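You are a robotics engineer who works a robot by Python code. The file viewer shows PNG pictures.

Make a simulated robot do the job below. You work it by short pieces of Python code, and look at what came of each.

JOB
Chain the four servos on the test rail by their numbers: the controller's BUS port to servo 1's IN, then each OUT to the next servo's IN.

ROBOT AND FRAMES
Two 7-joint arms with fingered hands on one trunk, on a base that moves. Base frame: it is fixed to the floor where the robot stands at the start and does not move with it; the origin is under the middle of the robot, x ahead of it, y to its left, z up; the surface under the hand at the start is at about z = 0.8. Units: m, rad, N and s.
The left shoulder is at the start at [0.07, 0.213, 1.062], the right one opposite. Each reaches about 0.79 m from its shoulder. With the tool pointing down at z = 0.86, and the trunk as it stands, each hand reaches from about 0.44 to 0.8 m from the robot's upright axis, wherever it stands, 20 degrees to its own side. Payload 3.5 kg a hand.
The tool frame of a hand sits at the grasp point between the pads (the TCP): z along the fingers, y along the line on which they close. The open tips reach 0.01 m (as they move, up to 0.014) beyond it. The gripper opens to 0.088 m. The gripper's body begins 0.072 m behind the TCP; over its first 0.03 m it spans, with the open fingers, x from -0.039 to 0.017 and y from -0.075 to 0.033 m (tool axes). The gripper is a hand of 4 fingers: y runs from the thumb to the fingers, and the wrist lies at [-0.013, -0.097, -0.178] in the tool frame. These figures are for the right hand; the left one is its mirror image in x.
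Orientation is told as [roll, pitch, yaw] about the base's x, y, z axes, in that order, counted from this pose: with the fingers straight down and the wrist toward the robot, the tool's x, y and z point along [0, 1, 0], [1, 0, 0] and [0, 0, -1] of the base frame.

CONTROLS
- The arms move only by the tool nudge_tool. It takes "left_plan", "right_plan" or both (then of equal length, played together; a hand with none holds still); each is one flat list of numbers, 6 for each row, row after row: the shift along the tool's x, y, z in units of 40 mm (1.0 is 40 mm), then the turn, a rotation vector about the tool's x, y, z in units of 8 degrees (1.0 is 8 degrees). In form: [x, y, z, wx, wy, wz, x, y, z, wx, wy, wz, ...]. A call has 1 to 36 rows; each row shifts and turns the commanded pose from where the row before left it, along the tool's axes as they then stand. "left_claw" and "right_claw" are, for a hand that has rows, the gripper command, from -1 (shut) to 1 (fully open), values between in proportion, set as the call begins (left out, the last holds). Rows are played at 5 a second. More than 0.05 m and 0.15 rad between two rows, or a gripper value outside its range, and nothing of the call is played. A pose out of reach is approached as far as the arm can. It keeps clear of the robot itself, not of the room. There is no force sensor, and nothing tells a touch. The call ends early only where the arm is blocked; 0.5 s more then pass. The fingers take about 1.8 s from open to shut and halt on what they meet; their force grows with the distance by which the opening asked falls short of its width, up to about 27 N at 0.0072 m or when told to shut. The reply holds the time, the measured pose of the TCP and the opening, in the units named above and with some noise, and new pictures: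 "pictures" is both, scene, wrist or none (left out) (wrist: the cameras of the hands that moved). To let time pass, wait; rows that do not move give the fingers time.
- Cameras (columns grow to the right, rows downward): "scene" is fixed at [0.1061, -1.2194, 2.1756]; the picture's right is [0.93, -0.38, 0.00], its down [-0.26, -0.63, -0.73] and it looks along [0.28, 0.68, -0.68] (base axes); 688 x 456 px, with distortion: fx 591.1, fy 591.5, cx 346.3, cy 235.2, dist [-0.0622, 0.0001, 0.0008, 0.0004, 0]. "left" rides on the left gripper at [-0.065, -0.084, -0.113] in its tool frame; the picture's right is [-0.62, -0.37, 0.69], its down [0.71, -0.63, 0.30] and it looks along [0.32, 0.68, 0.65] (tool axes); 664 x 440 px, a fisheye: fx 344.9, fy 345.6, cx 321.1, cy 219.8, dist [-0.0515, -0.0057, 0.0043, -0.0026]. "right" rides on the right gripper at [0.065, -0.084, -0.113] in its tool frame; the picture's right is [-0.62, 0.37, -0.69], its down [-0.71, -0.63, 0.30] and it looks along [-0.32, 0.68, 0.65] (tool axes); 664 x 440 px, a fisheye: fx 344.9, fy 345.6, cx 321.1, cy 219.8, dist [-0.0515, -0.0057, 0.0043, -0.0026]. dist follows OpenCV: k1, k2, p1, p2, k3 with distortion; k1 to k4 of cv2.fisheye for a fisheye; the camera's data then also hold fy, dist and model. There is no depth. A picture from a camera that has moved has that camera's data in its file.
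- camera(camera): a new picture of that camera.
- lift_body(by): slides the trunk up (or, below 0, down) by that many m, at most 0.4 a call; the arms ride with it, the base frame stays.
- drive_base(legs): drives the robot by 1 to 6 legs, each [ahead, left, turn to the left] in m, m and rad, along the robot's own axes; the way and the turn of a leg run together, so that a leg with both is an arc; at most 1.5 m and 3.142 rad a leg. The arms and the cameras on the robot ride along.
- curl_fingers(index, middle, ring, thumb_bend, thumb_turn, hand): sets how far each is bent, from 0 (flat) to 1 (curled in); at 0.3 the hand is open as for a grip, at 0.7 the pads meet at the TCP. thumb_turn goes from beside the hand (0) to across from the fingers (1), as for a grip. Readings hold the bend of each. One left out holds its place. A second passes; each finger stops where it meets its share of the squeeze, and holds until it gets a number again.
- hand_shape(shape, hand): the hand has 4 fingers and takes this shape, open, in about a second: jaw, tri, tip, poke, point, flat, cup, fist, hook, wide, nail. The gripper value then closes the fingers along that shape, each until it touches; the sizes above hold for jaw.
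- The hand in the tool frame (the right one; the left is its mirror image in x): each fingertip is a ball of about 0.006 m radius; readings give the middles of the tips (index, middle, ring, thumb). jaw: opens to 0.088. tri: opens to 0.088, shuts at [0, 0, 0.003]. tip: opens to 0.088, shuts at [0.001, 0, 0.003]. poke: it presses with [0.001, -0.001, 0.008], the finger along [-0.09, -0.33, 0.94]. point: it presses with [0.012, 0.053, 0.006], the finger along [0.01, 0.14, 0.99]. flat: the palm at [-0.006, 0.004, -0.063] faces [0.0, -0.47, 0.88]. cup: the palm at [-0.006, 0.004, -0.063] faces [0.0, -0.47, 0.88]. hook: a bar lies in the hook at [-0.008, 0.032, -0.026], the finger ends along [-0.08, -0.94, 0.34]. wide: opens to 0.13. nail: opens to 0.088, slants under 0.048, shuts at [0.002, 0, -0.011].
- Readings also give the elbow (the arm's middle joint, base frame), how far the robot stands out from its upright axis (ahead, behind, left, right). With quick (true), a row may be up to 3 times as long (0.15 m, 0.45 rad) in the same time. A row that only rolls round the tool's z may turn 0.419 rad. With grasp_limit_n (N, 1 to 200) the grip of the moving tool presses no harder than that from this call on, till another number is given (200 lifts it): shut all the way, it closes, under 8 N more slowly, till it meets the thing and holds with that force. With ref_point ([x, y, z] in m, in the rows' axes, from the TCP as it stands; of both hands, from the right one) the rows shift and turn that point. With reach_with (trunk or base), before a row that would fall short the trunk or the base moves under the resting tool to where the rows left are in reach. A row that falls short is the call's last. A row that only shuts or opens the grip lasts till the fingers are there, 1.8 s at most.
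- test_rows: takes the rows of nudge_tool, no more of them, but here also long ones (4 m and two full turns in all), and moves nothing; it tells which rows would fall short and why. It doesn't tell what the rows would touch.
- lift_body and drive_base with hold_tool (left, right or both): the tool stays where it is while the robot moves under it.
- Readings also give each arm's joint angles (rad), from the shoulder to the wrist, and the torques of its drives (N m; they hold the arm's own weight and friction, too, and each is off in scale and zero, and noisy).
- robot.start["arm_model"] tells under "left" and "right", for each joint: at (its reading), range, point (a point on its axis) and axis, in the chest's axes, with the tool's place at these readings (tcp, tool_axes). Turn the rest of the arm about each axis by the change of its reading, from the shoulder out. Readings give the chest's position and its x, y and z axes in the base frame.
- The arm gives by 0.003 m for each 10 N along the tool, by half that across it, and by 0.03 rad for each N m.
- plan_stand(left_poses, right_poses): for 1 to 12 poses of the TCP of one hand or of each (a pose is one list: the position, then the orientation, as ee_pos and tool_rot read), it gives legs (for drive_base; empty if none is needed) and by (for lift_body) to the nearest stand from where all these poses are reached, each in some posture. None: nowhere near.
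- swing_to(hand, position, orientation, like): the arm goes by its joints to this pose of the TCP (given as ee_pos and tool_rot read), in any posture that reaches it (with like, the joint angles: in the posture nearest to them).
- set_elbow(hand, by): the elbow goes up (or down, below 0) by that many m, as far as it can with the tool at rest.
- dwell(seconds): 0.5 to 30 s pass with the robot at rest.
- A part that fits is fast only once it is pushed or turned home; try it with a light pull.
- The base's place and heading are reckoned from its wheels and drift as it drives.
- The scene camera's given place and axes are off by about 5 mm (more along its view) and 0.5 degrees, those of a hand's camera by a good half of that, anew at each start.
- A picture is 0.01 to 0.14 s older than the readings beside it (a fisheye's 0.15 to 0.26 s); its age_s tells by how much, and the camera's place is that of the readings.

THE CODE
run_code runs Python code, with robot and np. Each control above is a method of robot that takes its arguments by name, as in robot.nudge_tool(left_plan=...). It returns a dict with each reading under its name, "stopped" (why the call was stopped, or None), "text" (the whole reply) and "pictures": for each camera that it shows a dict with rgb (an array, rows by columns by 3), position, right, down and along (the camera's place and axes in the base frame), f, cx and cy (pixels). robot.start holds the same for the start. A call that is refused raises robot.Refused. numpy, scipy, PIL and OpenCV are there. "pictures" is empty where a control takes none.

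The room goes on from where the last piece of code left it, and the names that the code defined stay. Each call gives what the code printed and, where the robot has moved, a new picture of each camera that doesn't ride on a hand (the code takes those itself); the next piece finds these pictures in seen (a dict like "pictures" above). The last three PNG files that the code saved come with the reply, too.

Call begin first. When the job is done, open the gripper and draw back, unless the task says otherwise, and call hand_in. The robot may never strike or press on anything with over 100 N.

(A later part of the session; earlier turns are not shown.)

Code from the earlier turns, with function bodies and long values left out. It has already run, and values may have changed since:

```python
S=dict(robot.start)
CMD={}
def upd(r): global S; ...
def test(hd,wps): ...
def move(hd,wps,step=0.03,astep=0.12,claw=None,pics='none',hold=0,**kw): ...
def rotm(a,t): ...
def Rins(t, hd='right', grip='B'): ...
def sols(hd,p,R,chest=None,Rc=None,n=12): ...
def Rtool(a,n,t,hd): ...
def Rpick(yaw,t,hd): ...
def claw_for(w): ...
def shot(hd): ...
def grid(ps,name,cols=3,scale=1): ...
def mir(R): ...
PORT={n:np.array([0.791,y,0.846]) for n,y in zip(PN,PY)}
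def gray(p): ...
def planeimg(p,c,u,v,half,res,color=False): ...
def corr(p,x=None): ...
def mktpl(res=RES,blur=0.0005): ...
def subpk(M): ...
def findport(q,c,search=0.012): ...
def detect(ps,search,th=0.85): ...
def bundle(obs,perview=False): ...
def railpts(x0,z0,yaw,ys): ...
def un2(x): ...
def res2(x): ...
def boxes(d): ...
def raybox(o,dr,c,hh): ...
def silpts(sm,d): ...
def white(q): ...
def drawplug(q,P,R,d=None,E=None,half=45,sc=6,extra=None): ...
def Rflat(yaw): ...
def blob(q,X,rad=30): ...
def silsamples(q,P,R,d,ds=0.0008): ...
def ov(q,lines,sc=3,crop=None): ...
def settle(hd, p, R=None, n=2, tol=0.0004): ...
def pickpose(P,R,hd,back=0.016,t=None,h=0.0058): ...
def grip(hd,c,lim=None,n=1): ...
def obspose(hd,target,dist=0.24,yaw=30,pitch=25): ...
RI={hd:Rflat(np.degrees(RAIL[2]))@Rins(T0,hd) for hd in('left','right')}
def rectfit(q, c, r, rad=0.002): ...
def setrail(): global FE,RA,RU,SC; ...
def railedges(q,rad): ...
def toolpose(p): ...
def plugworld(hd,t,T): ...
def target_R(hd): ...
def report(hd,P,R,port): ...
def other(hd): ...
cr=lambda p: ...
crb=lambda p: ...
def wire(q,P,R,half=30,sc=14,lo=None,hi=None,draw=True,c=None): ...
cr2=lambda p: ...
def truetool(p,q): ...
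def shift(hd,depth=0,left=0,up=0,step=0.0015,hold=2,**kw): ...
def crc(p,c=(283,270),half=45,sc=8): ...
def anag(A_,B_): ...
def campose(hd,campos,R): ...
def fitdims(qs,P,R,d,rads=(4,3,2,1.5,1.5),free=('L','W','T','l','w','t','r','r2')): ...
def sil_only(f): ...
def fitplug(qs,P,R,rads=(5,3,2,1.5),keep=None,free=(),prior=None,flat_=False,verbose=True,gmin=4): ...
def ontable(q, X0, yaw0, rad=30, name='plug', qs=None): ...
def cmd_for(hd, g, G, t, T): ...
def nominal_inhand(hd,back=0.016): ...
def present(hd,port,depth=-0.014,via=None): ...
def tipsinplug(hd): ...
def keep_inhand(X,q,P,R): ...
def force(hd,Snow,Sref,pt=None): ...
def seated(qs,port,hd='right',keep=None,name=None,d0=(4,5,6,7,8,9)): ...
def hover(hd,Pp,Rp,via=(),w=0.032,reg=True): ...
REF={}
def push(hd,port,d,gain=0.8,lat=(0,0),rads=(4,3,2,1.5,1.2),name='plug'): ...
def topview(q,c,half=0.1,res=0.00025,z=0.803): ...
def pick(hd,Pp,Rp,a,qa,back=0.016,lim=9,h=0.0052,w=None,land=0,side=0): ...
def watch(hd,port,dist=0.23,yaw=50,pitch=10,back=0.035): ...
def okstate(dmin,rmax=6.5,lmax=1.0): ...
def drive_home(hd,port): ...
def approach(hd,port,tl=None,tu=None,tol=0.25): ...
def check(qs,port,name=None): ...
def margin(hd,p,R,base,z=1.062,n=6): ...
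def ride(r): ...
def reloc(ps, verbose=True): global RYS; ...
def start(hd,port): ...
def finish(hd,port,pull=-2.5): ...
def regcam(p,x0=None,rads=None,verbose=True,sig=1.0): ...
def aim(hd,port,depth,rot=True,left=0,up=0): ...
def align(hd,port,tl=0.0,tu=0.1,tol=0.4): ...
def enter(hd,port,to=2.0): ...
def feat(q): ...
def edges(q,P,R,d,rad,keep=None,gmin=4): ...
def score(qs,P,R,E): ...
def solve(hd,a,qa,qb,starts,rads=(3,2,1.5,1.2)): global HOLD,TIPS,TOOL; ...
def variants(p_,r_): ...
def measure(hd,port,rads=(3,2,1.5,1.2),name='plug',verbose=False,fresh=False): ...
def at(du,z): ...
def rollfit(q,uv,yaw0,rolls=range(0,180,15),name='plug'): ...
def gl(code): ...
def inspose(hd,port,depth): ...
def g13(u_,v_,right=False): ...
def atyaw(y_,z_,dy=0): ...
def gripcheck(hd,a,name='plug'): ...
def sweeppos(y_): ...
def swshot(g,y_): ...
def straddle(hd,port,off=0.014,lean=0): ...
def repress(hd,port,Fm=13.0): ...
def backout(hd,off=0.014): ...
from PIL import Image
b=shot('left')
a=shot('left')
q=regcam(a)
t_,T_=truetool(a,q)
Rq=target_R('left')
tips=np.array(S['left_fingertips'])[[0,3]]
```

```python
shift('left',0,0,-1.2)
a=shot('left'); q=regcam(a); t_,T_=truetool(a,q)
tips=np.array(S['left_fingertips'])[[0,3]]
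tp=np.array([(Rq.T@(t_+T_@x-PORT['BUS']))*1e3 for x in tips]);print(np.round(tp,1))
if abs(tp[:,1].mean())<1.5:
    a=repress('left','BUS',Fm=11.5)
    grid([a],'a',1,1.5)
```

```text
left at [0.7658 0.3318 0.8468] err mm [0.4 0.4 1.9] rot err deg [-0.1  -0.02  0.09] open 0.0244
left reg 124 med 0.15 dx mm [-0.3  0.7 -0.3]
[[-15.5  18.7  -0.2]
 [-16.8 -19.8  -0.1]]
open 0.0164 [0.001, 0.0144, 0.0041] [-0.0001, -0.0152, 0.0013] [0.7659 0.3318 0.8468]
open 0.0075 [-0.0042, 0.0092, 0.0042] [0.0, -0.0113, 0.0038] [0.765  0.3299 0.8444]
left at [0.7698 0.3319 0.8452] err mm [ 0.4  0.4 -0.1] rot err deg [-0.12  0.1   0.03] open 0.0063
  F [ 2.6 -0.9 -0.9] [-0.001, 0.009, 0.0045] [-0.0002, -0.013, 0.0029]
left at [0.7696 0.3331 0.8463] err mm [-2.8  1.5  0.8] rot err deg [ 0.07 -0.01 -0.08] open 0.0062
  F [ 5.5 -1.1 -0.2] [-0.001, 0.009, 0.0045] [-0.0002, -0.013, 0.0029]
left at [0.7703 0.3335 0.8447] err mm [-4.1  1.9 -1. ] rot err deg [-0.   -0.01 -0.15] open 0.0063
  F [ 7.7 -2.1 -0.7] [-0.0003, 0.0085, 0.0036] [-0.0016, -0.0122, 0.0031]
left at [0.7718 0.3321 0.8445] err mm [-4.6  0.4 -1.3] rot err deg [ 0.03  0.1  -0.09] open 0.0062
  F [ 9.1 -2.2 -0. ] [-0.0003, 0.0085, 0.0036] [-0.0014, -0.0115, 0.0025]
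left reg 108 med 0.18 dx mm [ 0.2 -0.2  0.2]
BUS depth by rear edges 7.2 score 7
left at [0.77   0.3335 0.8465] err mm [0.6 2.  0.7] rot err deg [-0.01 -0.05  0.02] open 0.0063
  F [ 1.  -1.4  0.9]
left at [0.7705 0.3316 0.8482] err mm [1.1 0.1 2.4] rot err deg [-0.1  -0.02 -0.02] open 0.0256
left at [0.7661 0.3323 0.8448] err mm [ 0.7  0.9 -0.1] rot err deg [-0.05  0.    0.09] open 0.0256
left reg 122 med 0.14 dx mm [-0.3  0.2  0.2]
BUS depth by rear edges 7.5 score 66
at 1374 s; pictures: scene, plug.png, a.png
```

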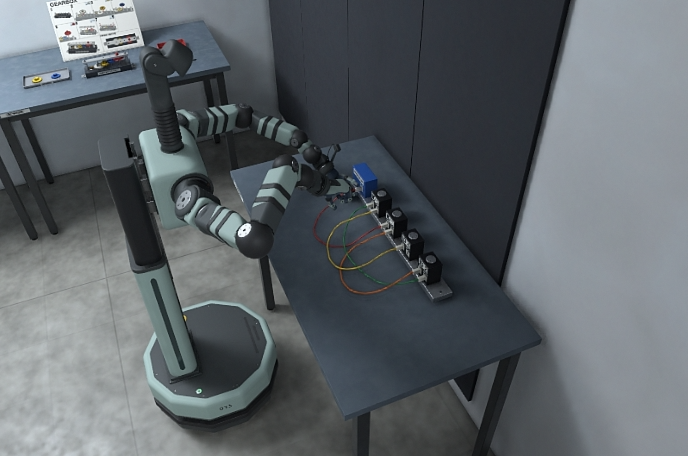

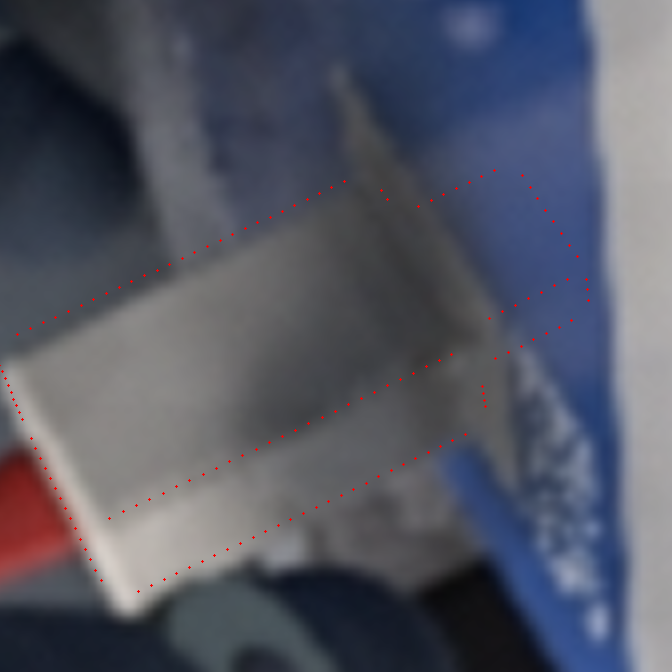

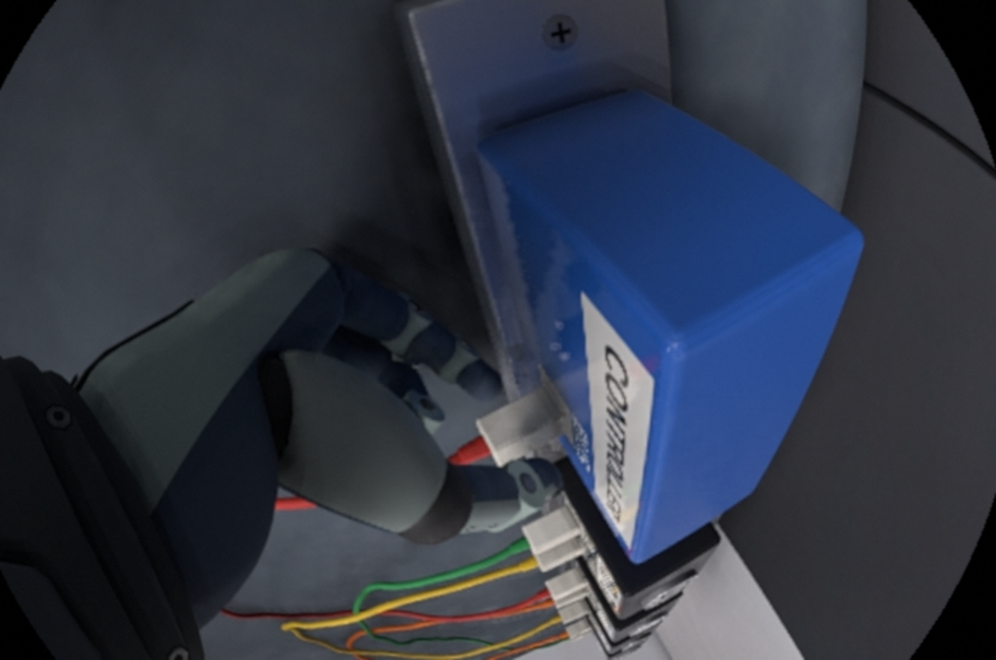

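```python
hd='left';port='BUS'
p0,R_=CMD[hd];p0=p0.copy()
a=shot(hd); REF[hd]=dict(S); q=regcam(a); t_,T_=truetool(a,q)
tips=np.array(S['left_fingertips'])[[0,3]]
tp=np.array([(Rq.T@(t_+T_@x-PORT['BUS']))*1e3 for x in tips]);print(np.round(tp,1))
grip(hd,claw_for(0.018),n=1); grip(hd,-1,13,1)
tot=0;ims=[]
for d_ in (4,3,3,2):
    shift(hd,d_,0,0); tot+=d_
    a=shot(hd); F=force(hd,S,REF[hd])[0]; print('  F',F,S[hd+'_fingertips'][0],S[hd+'_fingertips'][3])
    if F[0]>11.5: break
q=regcam(a); ims+=check([q],port)[1]; A1=a
for k in range(9):
    st=float(np.clip((F[0]+2.8)/2.2,1.0,5));shift(hd,-st,0,0,step=0.0025,hold=1);tot-=st;F=force(hd,S,REF[hd])[0];print('  F',F,tot,S[hd+'_fingertips'][0],S[hd+'_fingertips'][3])
    if F[0]<-2.8: break
a=shot(hd);F=force(hd,S,REF[hd])[0];print('pull',F); q=regcam(a); ims+=check([q],port)[1]; A2=a
shift(hd,float(np.clip(-F[0]/2+0.7,0,3)),0,0,step=0.003,hold=1)
move(hd,[(CMD[hd][0],R_)],claw=claw_for(0.026),hold=4)
move(hd,[(p0,R_)],step=0.002,hold=3)
a=shot(hd); q=regcam(a); ims+=check([q],port)[1]
grid(ims,'plug',3); grid([A1,A2,a],'a',3,1.0)
```

```text
left reg 127 med 0.15 dx mm [-0.3  0.3  0.1]
[[-15.9  19.5  -0.1]
 [-16.8 -19.8   0.6]]
open 0.0185 [-0.0001, 0.015, 0.0026] [0.0001, -0.0161, 0.0023] [0.7662 0.3321 0.845 ]
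open 0.0092 [-0.0021, 0.0105, 0.003] [0.0001, -0.0114, 0.0019] [0.766  0.3321 0.8447]
left at [0.7662 0.3326 0.8452] err mm [-3.2  1.1  0.3] rot err deg [-0.18  0.21 -0.14] open 0.0094
  F [5.4 0.8 0.5] [-0.0019, 0.0099, 0.0029] [0.0005, -0.0104, 0.0017]
left at [0.7676 0.331  0.8457] err mm [-4.8 -0.6  0.8] rot err deg [-0.07  0.21 -0.37] open 0.0087
  F [9.8 0.3 0.7] [-0.0019, 0.0099, 0.0029] [0.0005, -0.0104, 0.0017]
left at [0.7682 0.3316 0.8457] err mm [-7.2 -0.   0.8] rot err deg [-0.12  0.18 -0.31] open 0.009
  F [13.8 -1.1 -1.6] [-0.0011, 0.0094, 0.0035] [0.0015, -0.011, 0.0027]
left reg 123 med 0.12 dx mm [ 0.9  0.1 -0.6]
BUS depth by rear edges 7.7 score 59
left at [0.7678 0.3315 0.8445] err mm [-2.6 -0.  -0.4] rot err deg [-0.04  0.02 -0.37] open 0.0093
  F [ 7.4  0.6 -0.4] 5.0 [-0.0011, 0.0094, 0.0035] [-0.0011, -0.0116, 0.0019]
left at [0.7672 0.3314 0.8452] err mm [1.5 0.  0.3] rot err deg [-0.04 -0.09  0.08] open 0.0094
  F [1.6 1.9 0.7] 0.3636363636363642 [-0.0016, 0.0098, 0.0034] [-0.002, -0.0116, 0.0015]
left at [0.7645 0.3312 0.8459] err mm [ 0.8 -0.1  1. ] rot err deg [-0.05 -0.09  0.19] open 0.0093
  F [-1.7  2.1 -0.1] -1.6363636363636358 [-0.0016, 0.0098, 0.0034] [-0.002, -0.0116, 0.0015]
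left at [0.7643 0.3316 0.8461] err mm [1.6 0.3 1.2] rot err deg [-0.03 -0.04  0.31] open 0.0093
  F [-4.9  3.7  1.9] -2.636363636363636 [-0.0016, 0.0098, 0.0034] [-0.002, -0.0116, 0.0015]
pull [-4.3  2.9  1.5]
left reg 127 med 0.16 dx mm [-0.   0.6 -0.9]
BUS depth by rear edges 7.9 score 50
left at [0.7644 0.3315 0.8462] err mm [-1.2  0.1  1.3] rot err deg [ 0.01 -0.   -0.02] open 0.0074
left at [0.7653 0.3322 0.846 ] err mm [-0.3  0.8  1.1] rot err deg [-0.05 -0.01  0.09] open 0.0242
left at [0.7653 0.3322 0.846 ] err mm [-0.1  0.8  1.1] rot err deg [-0.04 -0.01  0.03] open 0.0242
left reg 124 med 0.15 dx mm [ 0.  -0.6  0.1]
BUS depth by rear edges 7.8 score 71
at 1391 s; pictures: scene, a.png
```

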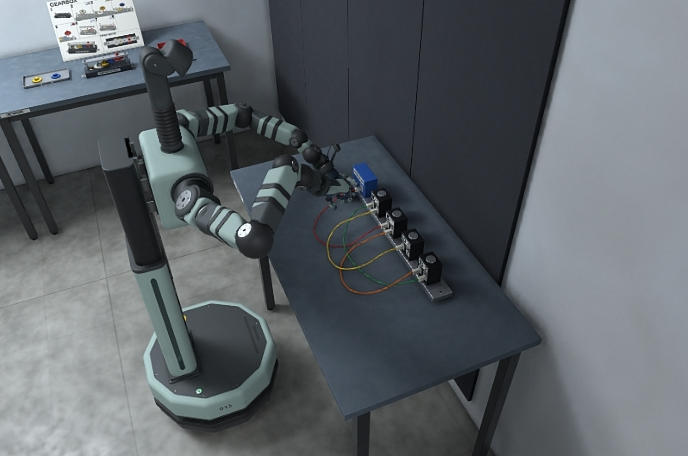

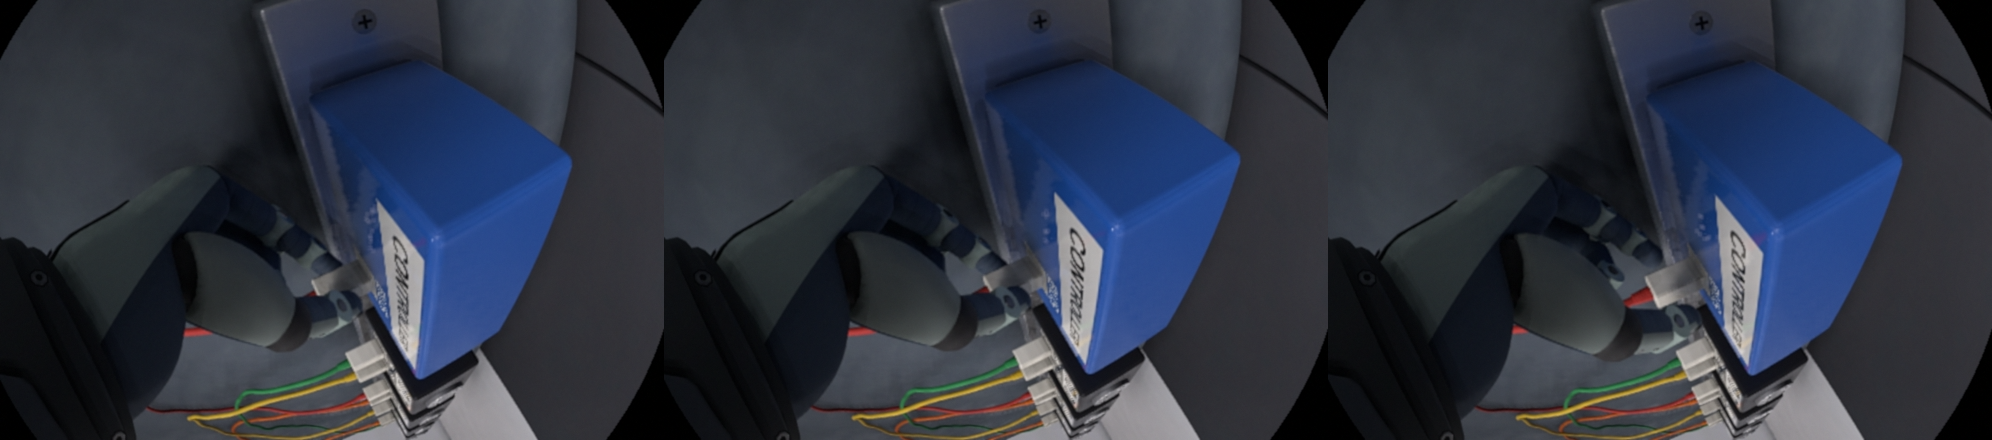

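```python
backout('left')
w=[((0.70,0.41,0.98),RI['left']),((0.62,0.55,1.05),RI['left'])]
r=test('left',w)
if 'every row is in reach' in r['text']: move('left',w,step=0.015)
a=shot('right');b=shot('left');grid([a,b],'a',2,1.3)
```

```text
left at [0.7439 0.3456 0.8458] err mm [0.5 0.8 0.9] rot err deg [-0.16 -0.03  0.26] open 0.0242
left at [0.7387 0.351  0.9199] err mm [ 0.3  1.3 -0. ] rot err deg [-0.15  0.04  0.15] open 0.0242
every row is in reach
left fingertips at the last pose, as now bent (base frame): [[0.622, 0.548, 1.031], [0.59, 0.579, 1.053], [0.575, 0.576, 1.056], [0.622, 0.548, 1.069]]
left at [0.6192 0.5503 1.0492] err mm [-0.8  0.3 -0.8] rot err deg [ 0.01  0.   -0.02] open 0.0242
at 1401 s; pictures: scene, a.png
```

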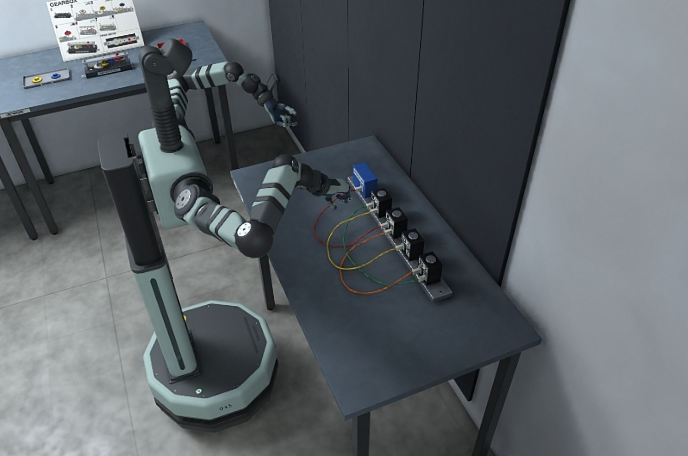

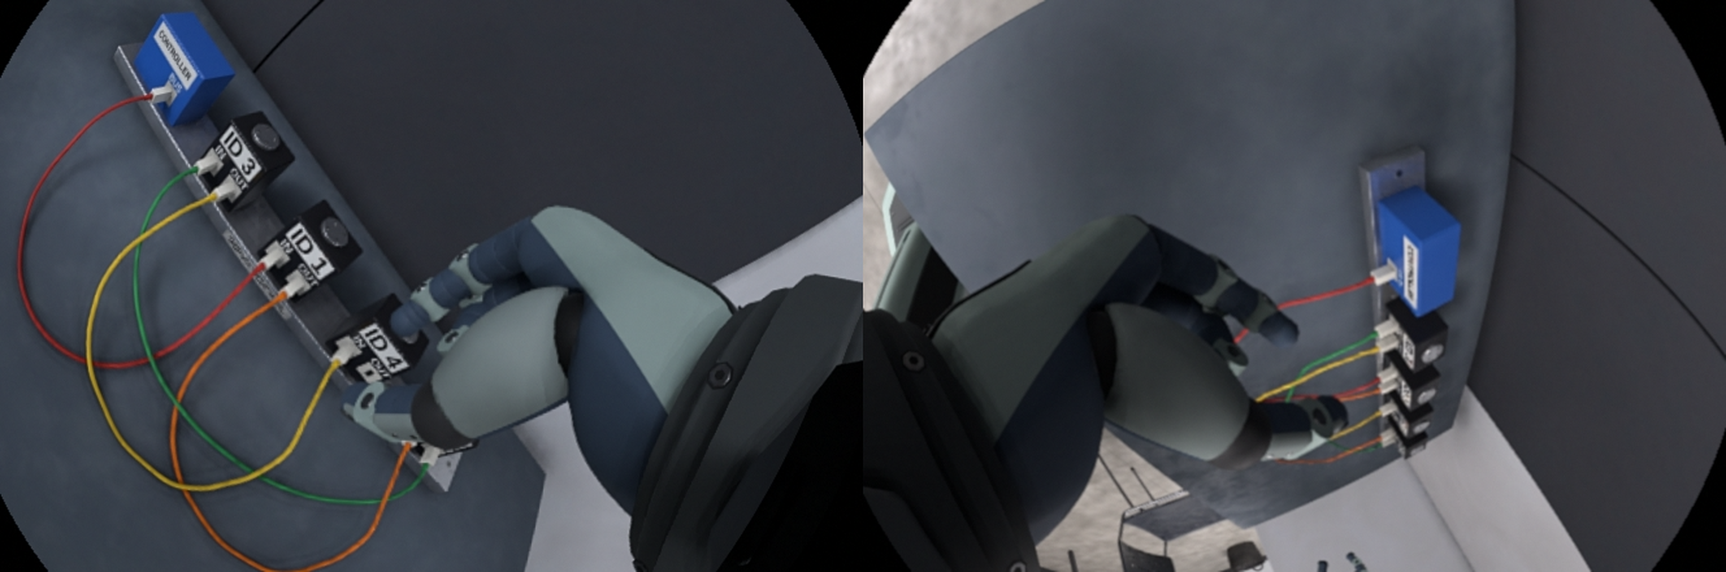

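```python
ride(robot.drive_base(legs=[[0,-0.2,0]]))
a=shot('right')
Image.fromarray(a['rgb']).resize((1660,1100),Image.BICUBIC).save('/tmp/all.png')
for hd in ('left','right'):
    upd(robot.hand_shape(shape='jaw',hand=hd))
ride(robot.drive_base(legs=[[-0.25,0,0]]))
upd(robot.dwell(seconds=3))
print(S['left_ee_pos'],S['right_ee_pos'],S['left_opening'],S['right_opening'],S['stopped'])
r=robot.camera(camera='scene')
Image.fromarray(r['pictures']['scene']['rgb'][120:340,260:520]).resize((1300,1100),Image.BICUBIC).save('/tmp/sc.png')
q=regcam(a)
for k in ('BUS','3I','3O','1I','1O','4I','2I','2O'): check([q],k)
```

```text
base [0.1199, 0.1133, 0.007] [0.122, 0.118, 1.1247]
base [-0.1268, 0.1174, 0.004] [-0.1228, 0.1173, 1.1249]
[0.3735, 0.3521, 1.0498] [0.3503, -0.1496, 1.0511] 0.0876 0.0879 None
right reg 352 med 0.08 dx mm [-0.   0.9  0.1]
BUS depth by rear edges 3.0 score 0
3I depth by rear edges 6.8 score 18
3O depth by rear edges 6.9 score 22
1I depth by rear edges 7.1 score 7
1O depth by rear edges 7.7 score 7
4I depth by rear edges 9.5 score 9
2I depth by rear edges 7.1 score 5
2O depth by rear edges 7.5 score 12
at 1410 s; pictures: scene, all.png, sc.png
```

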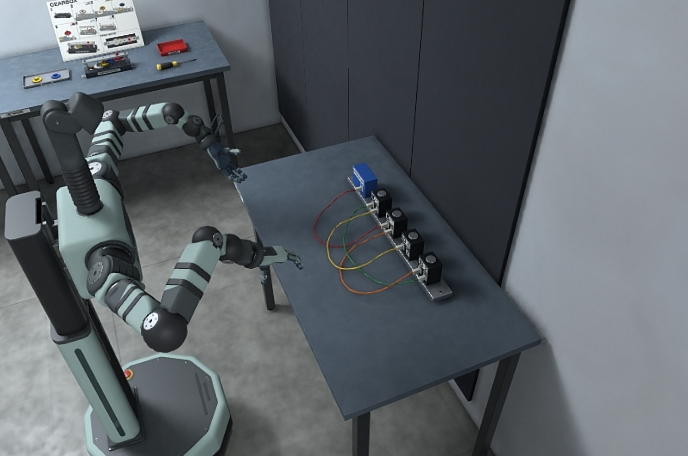

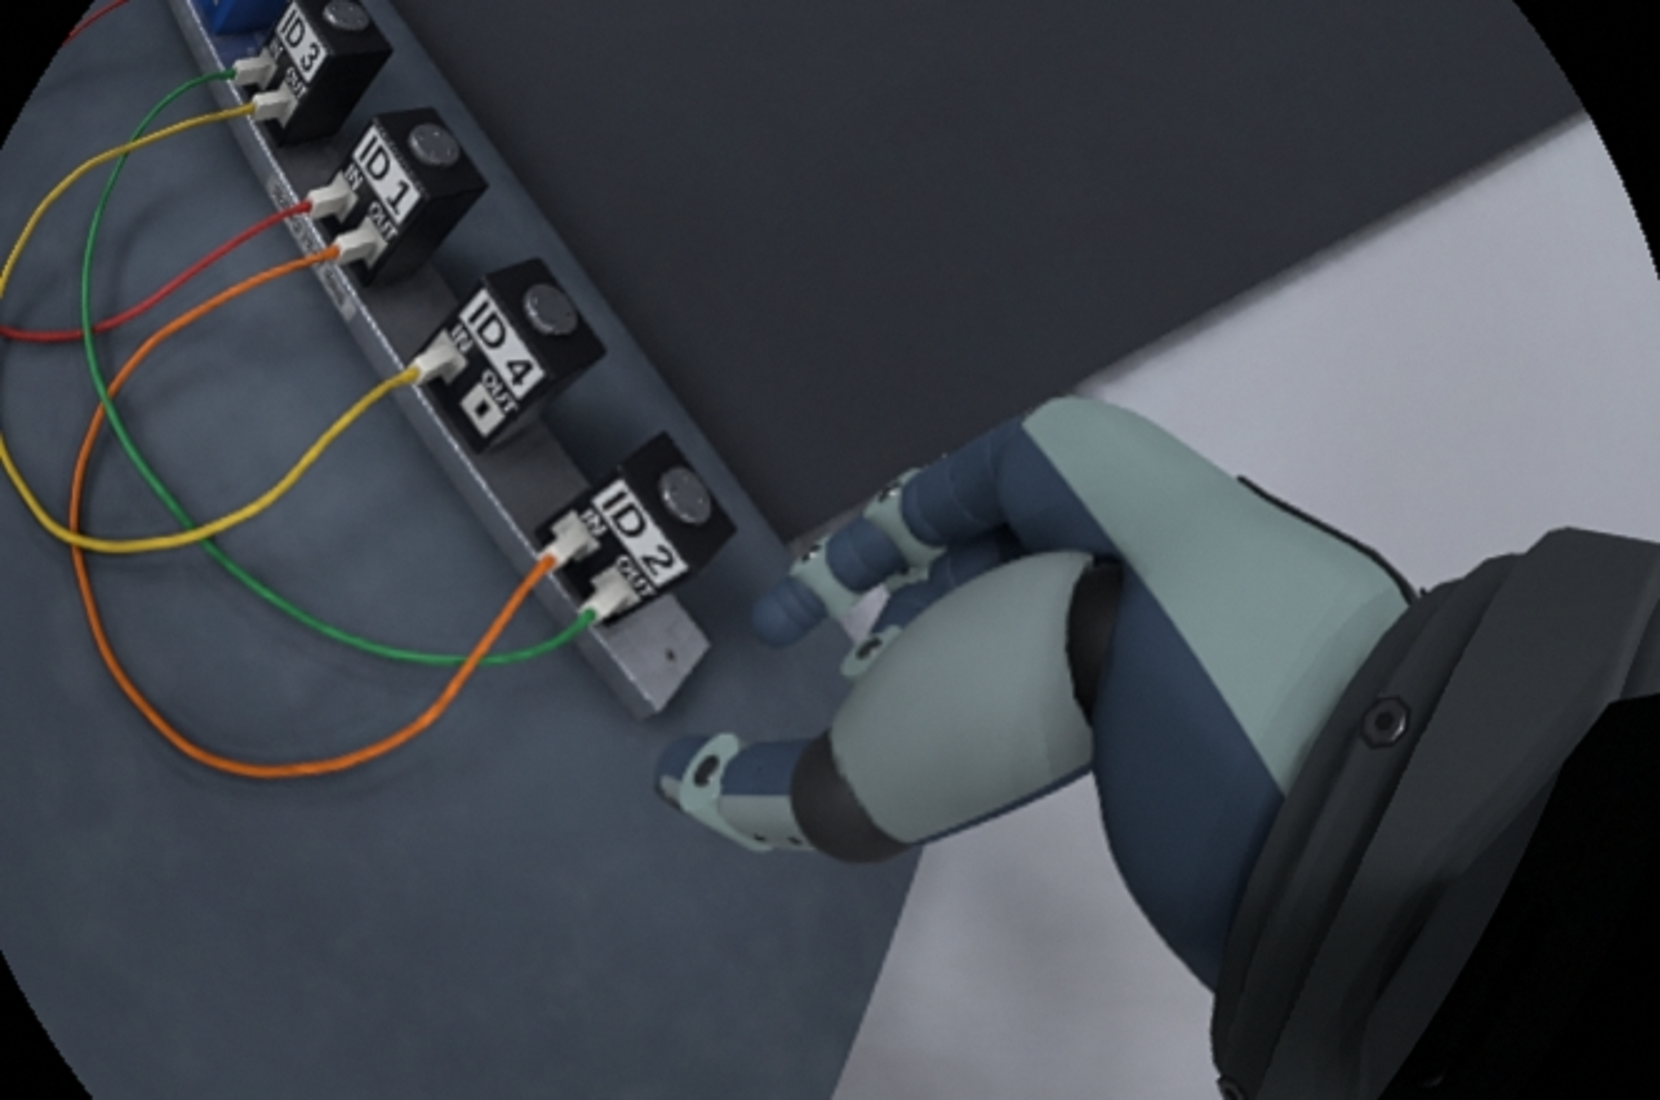

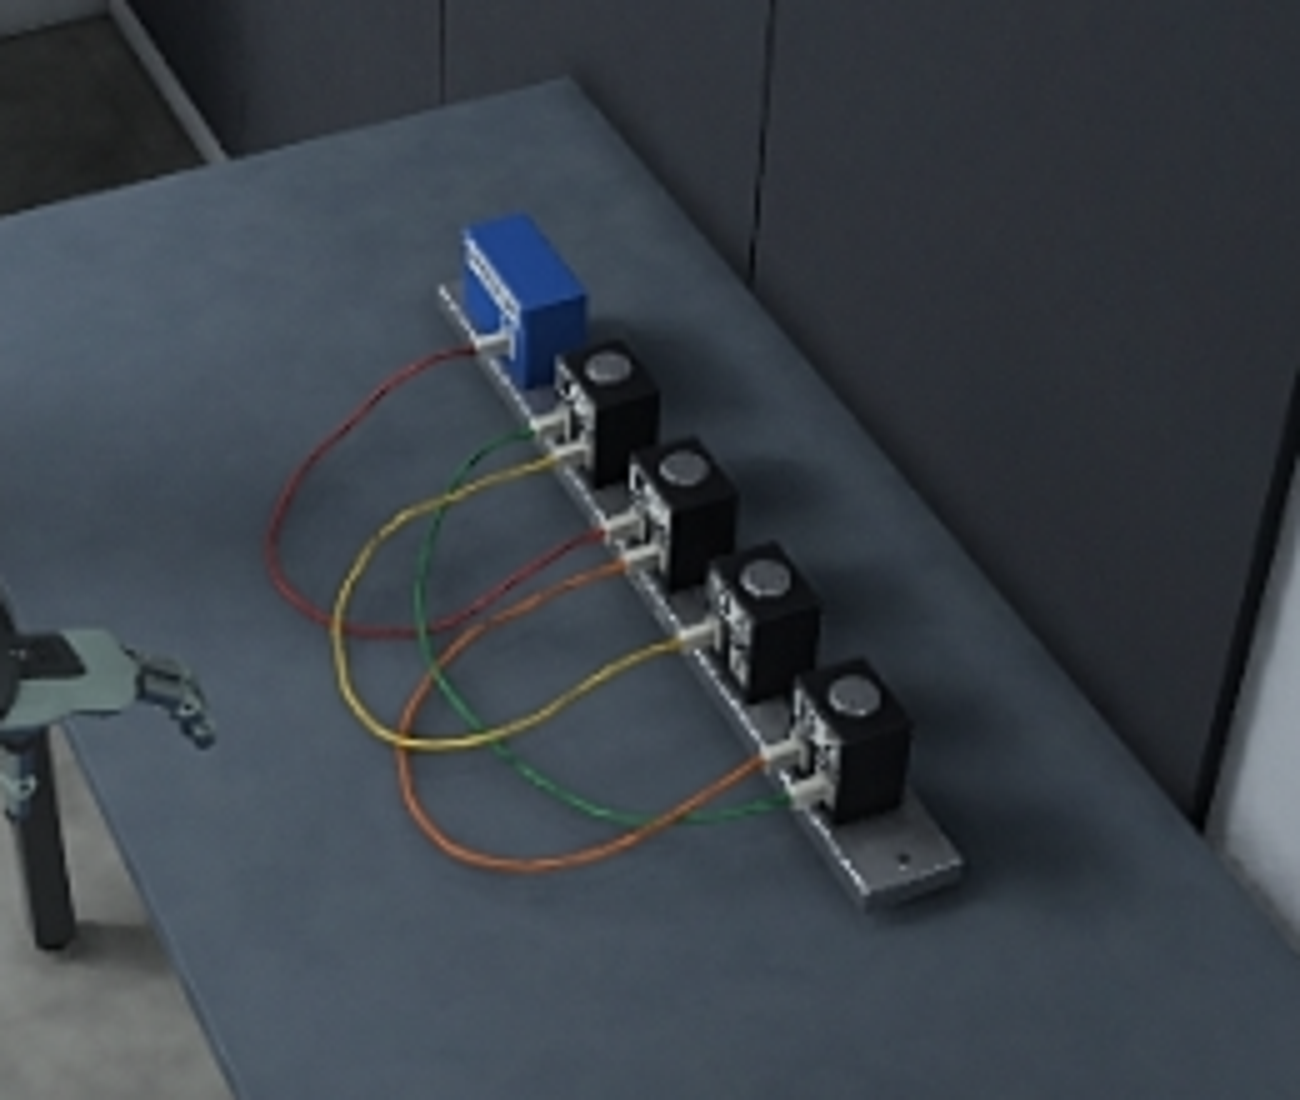

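Request:
hand_in()

```text
Handed in.
```

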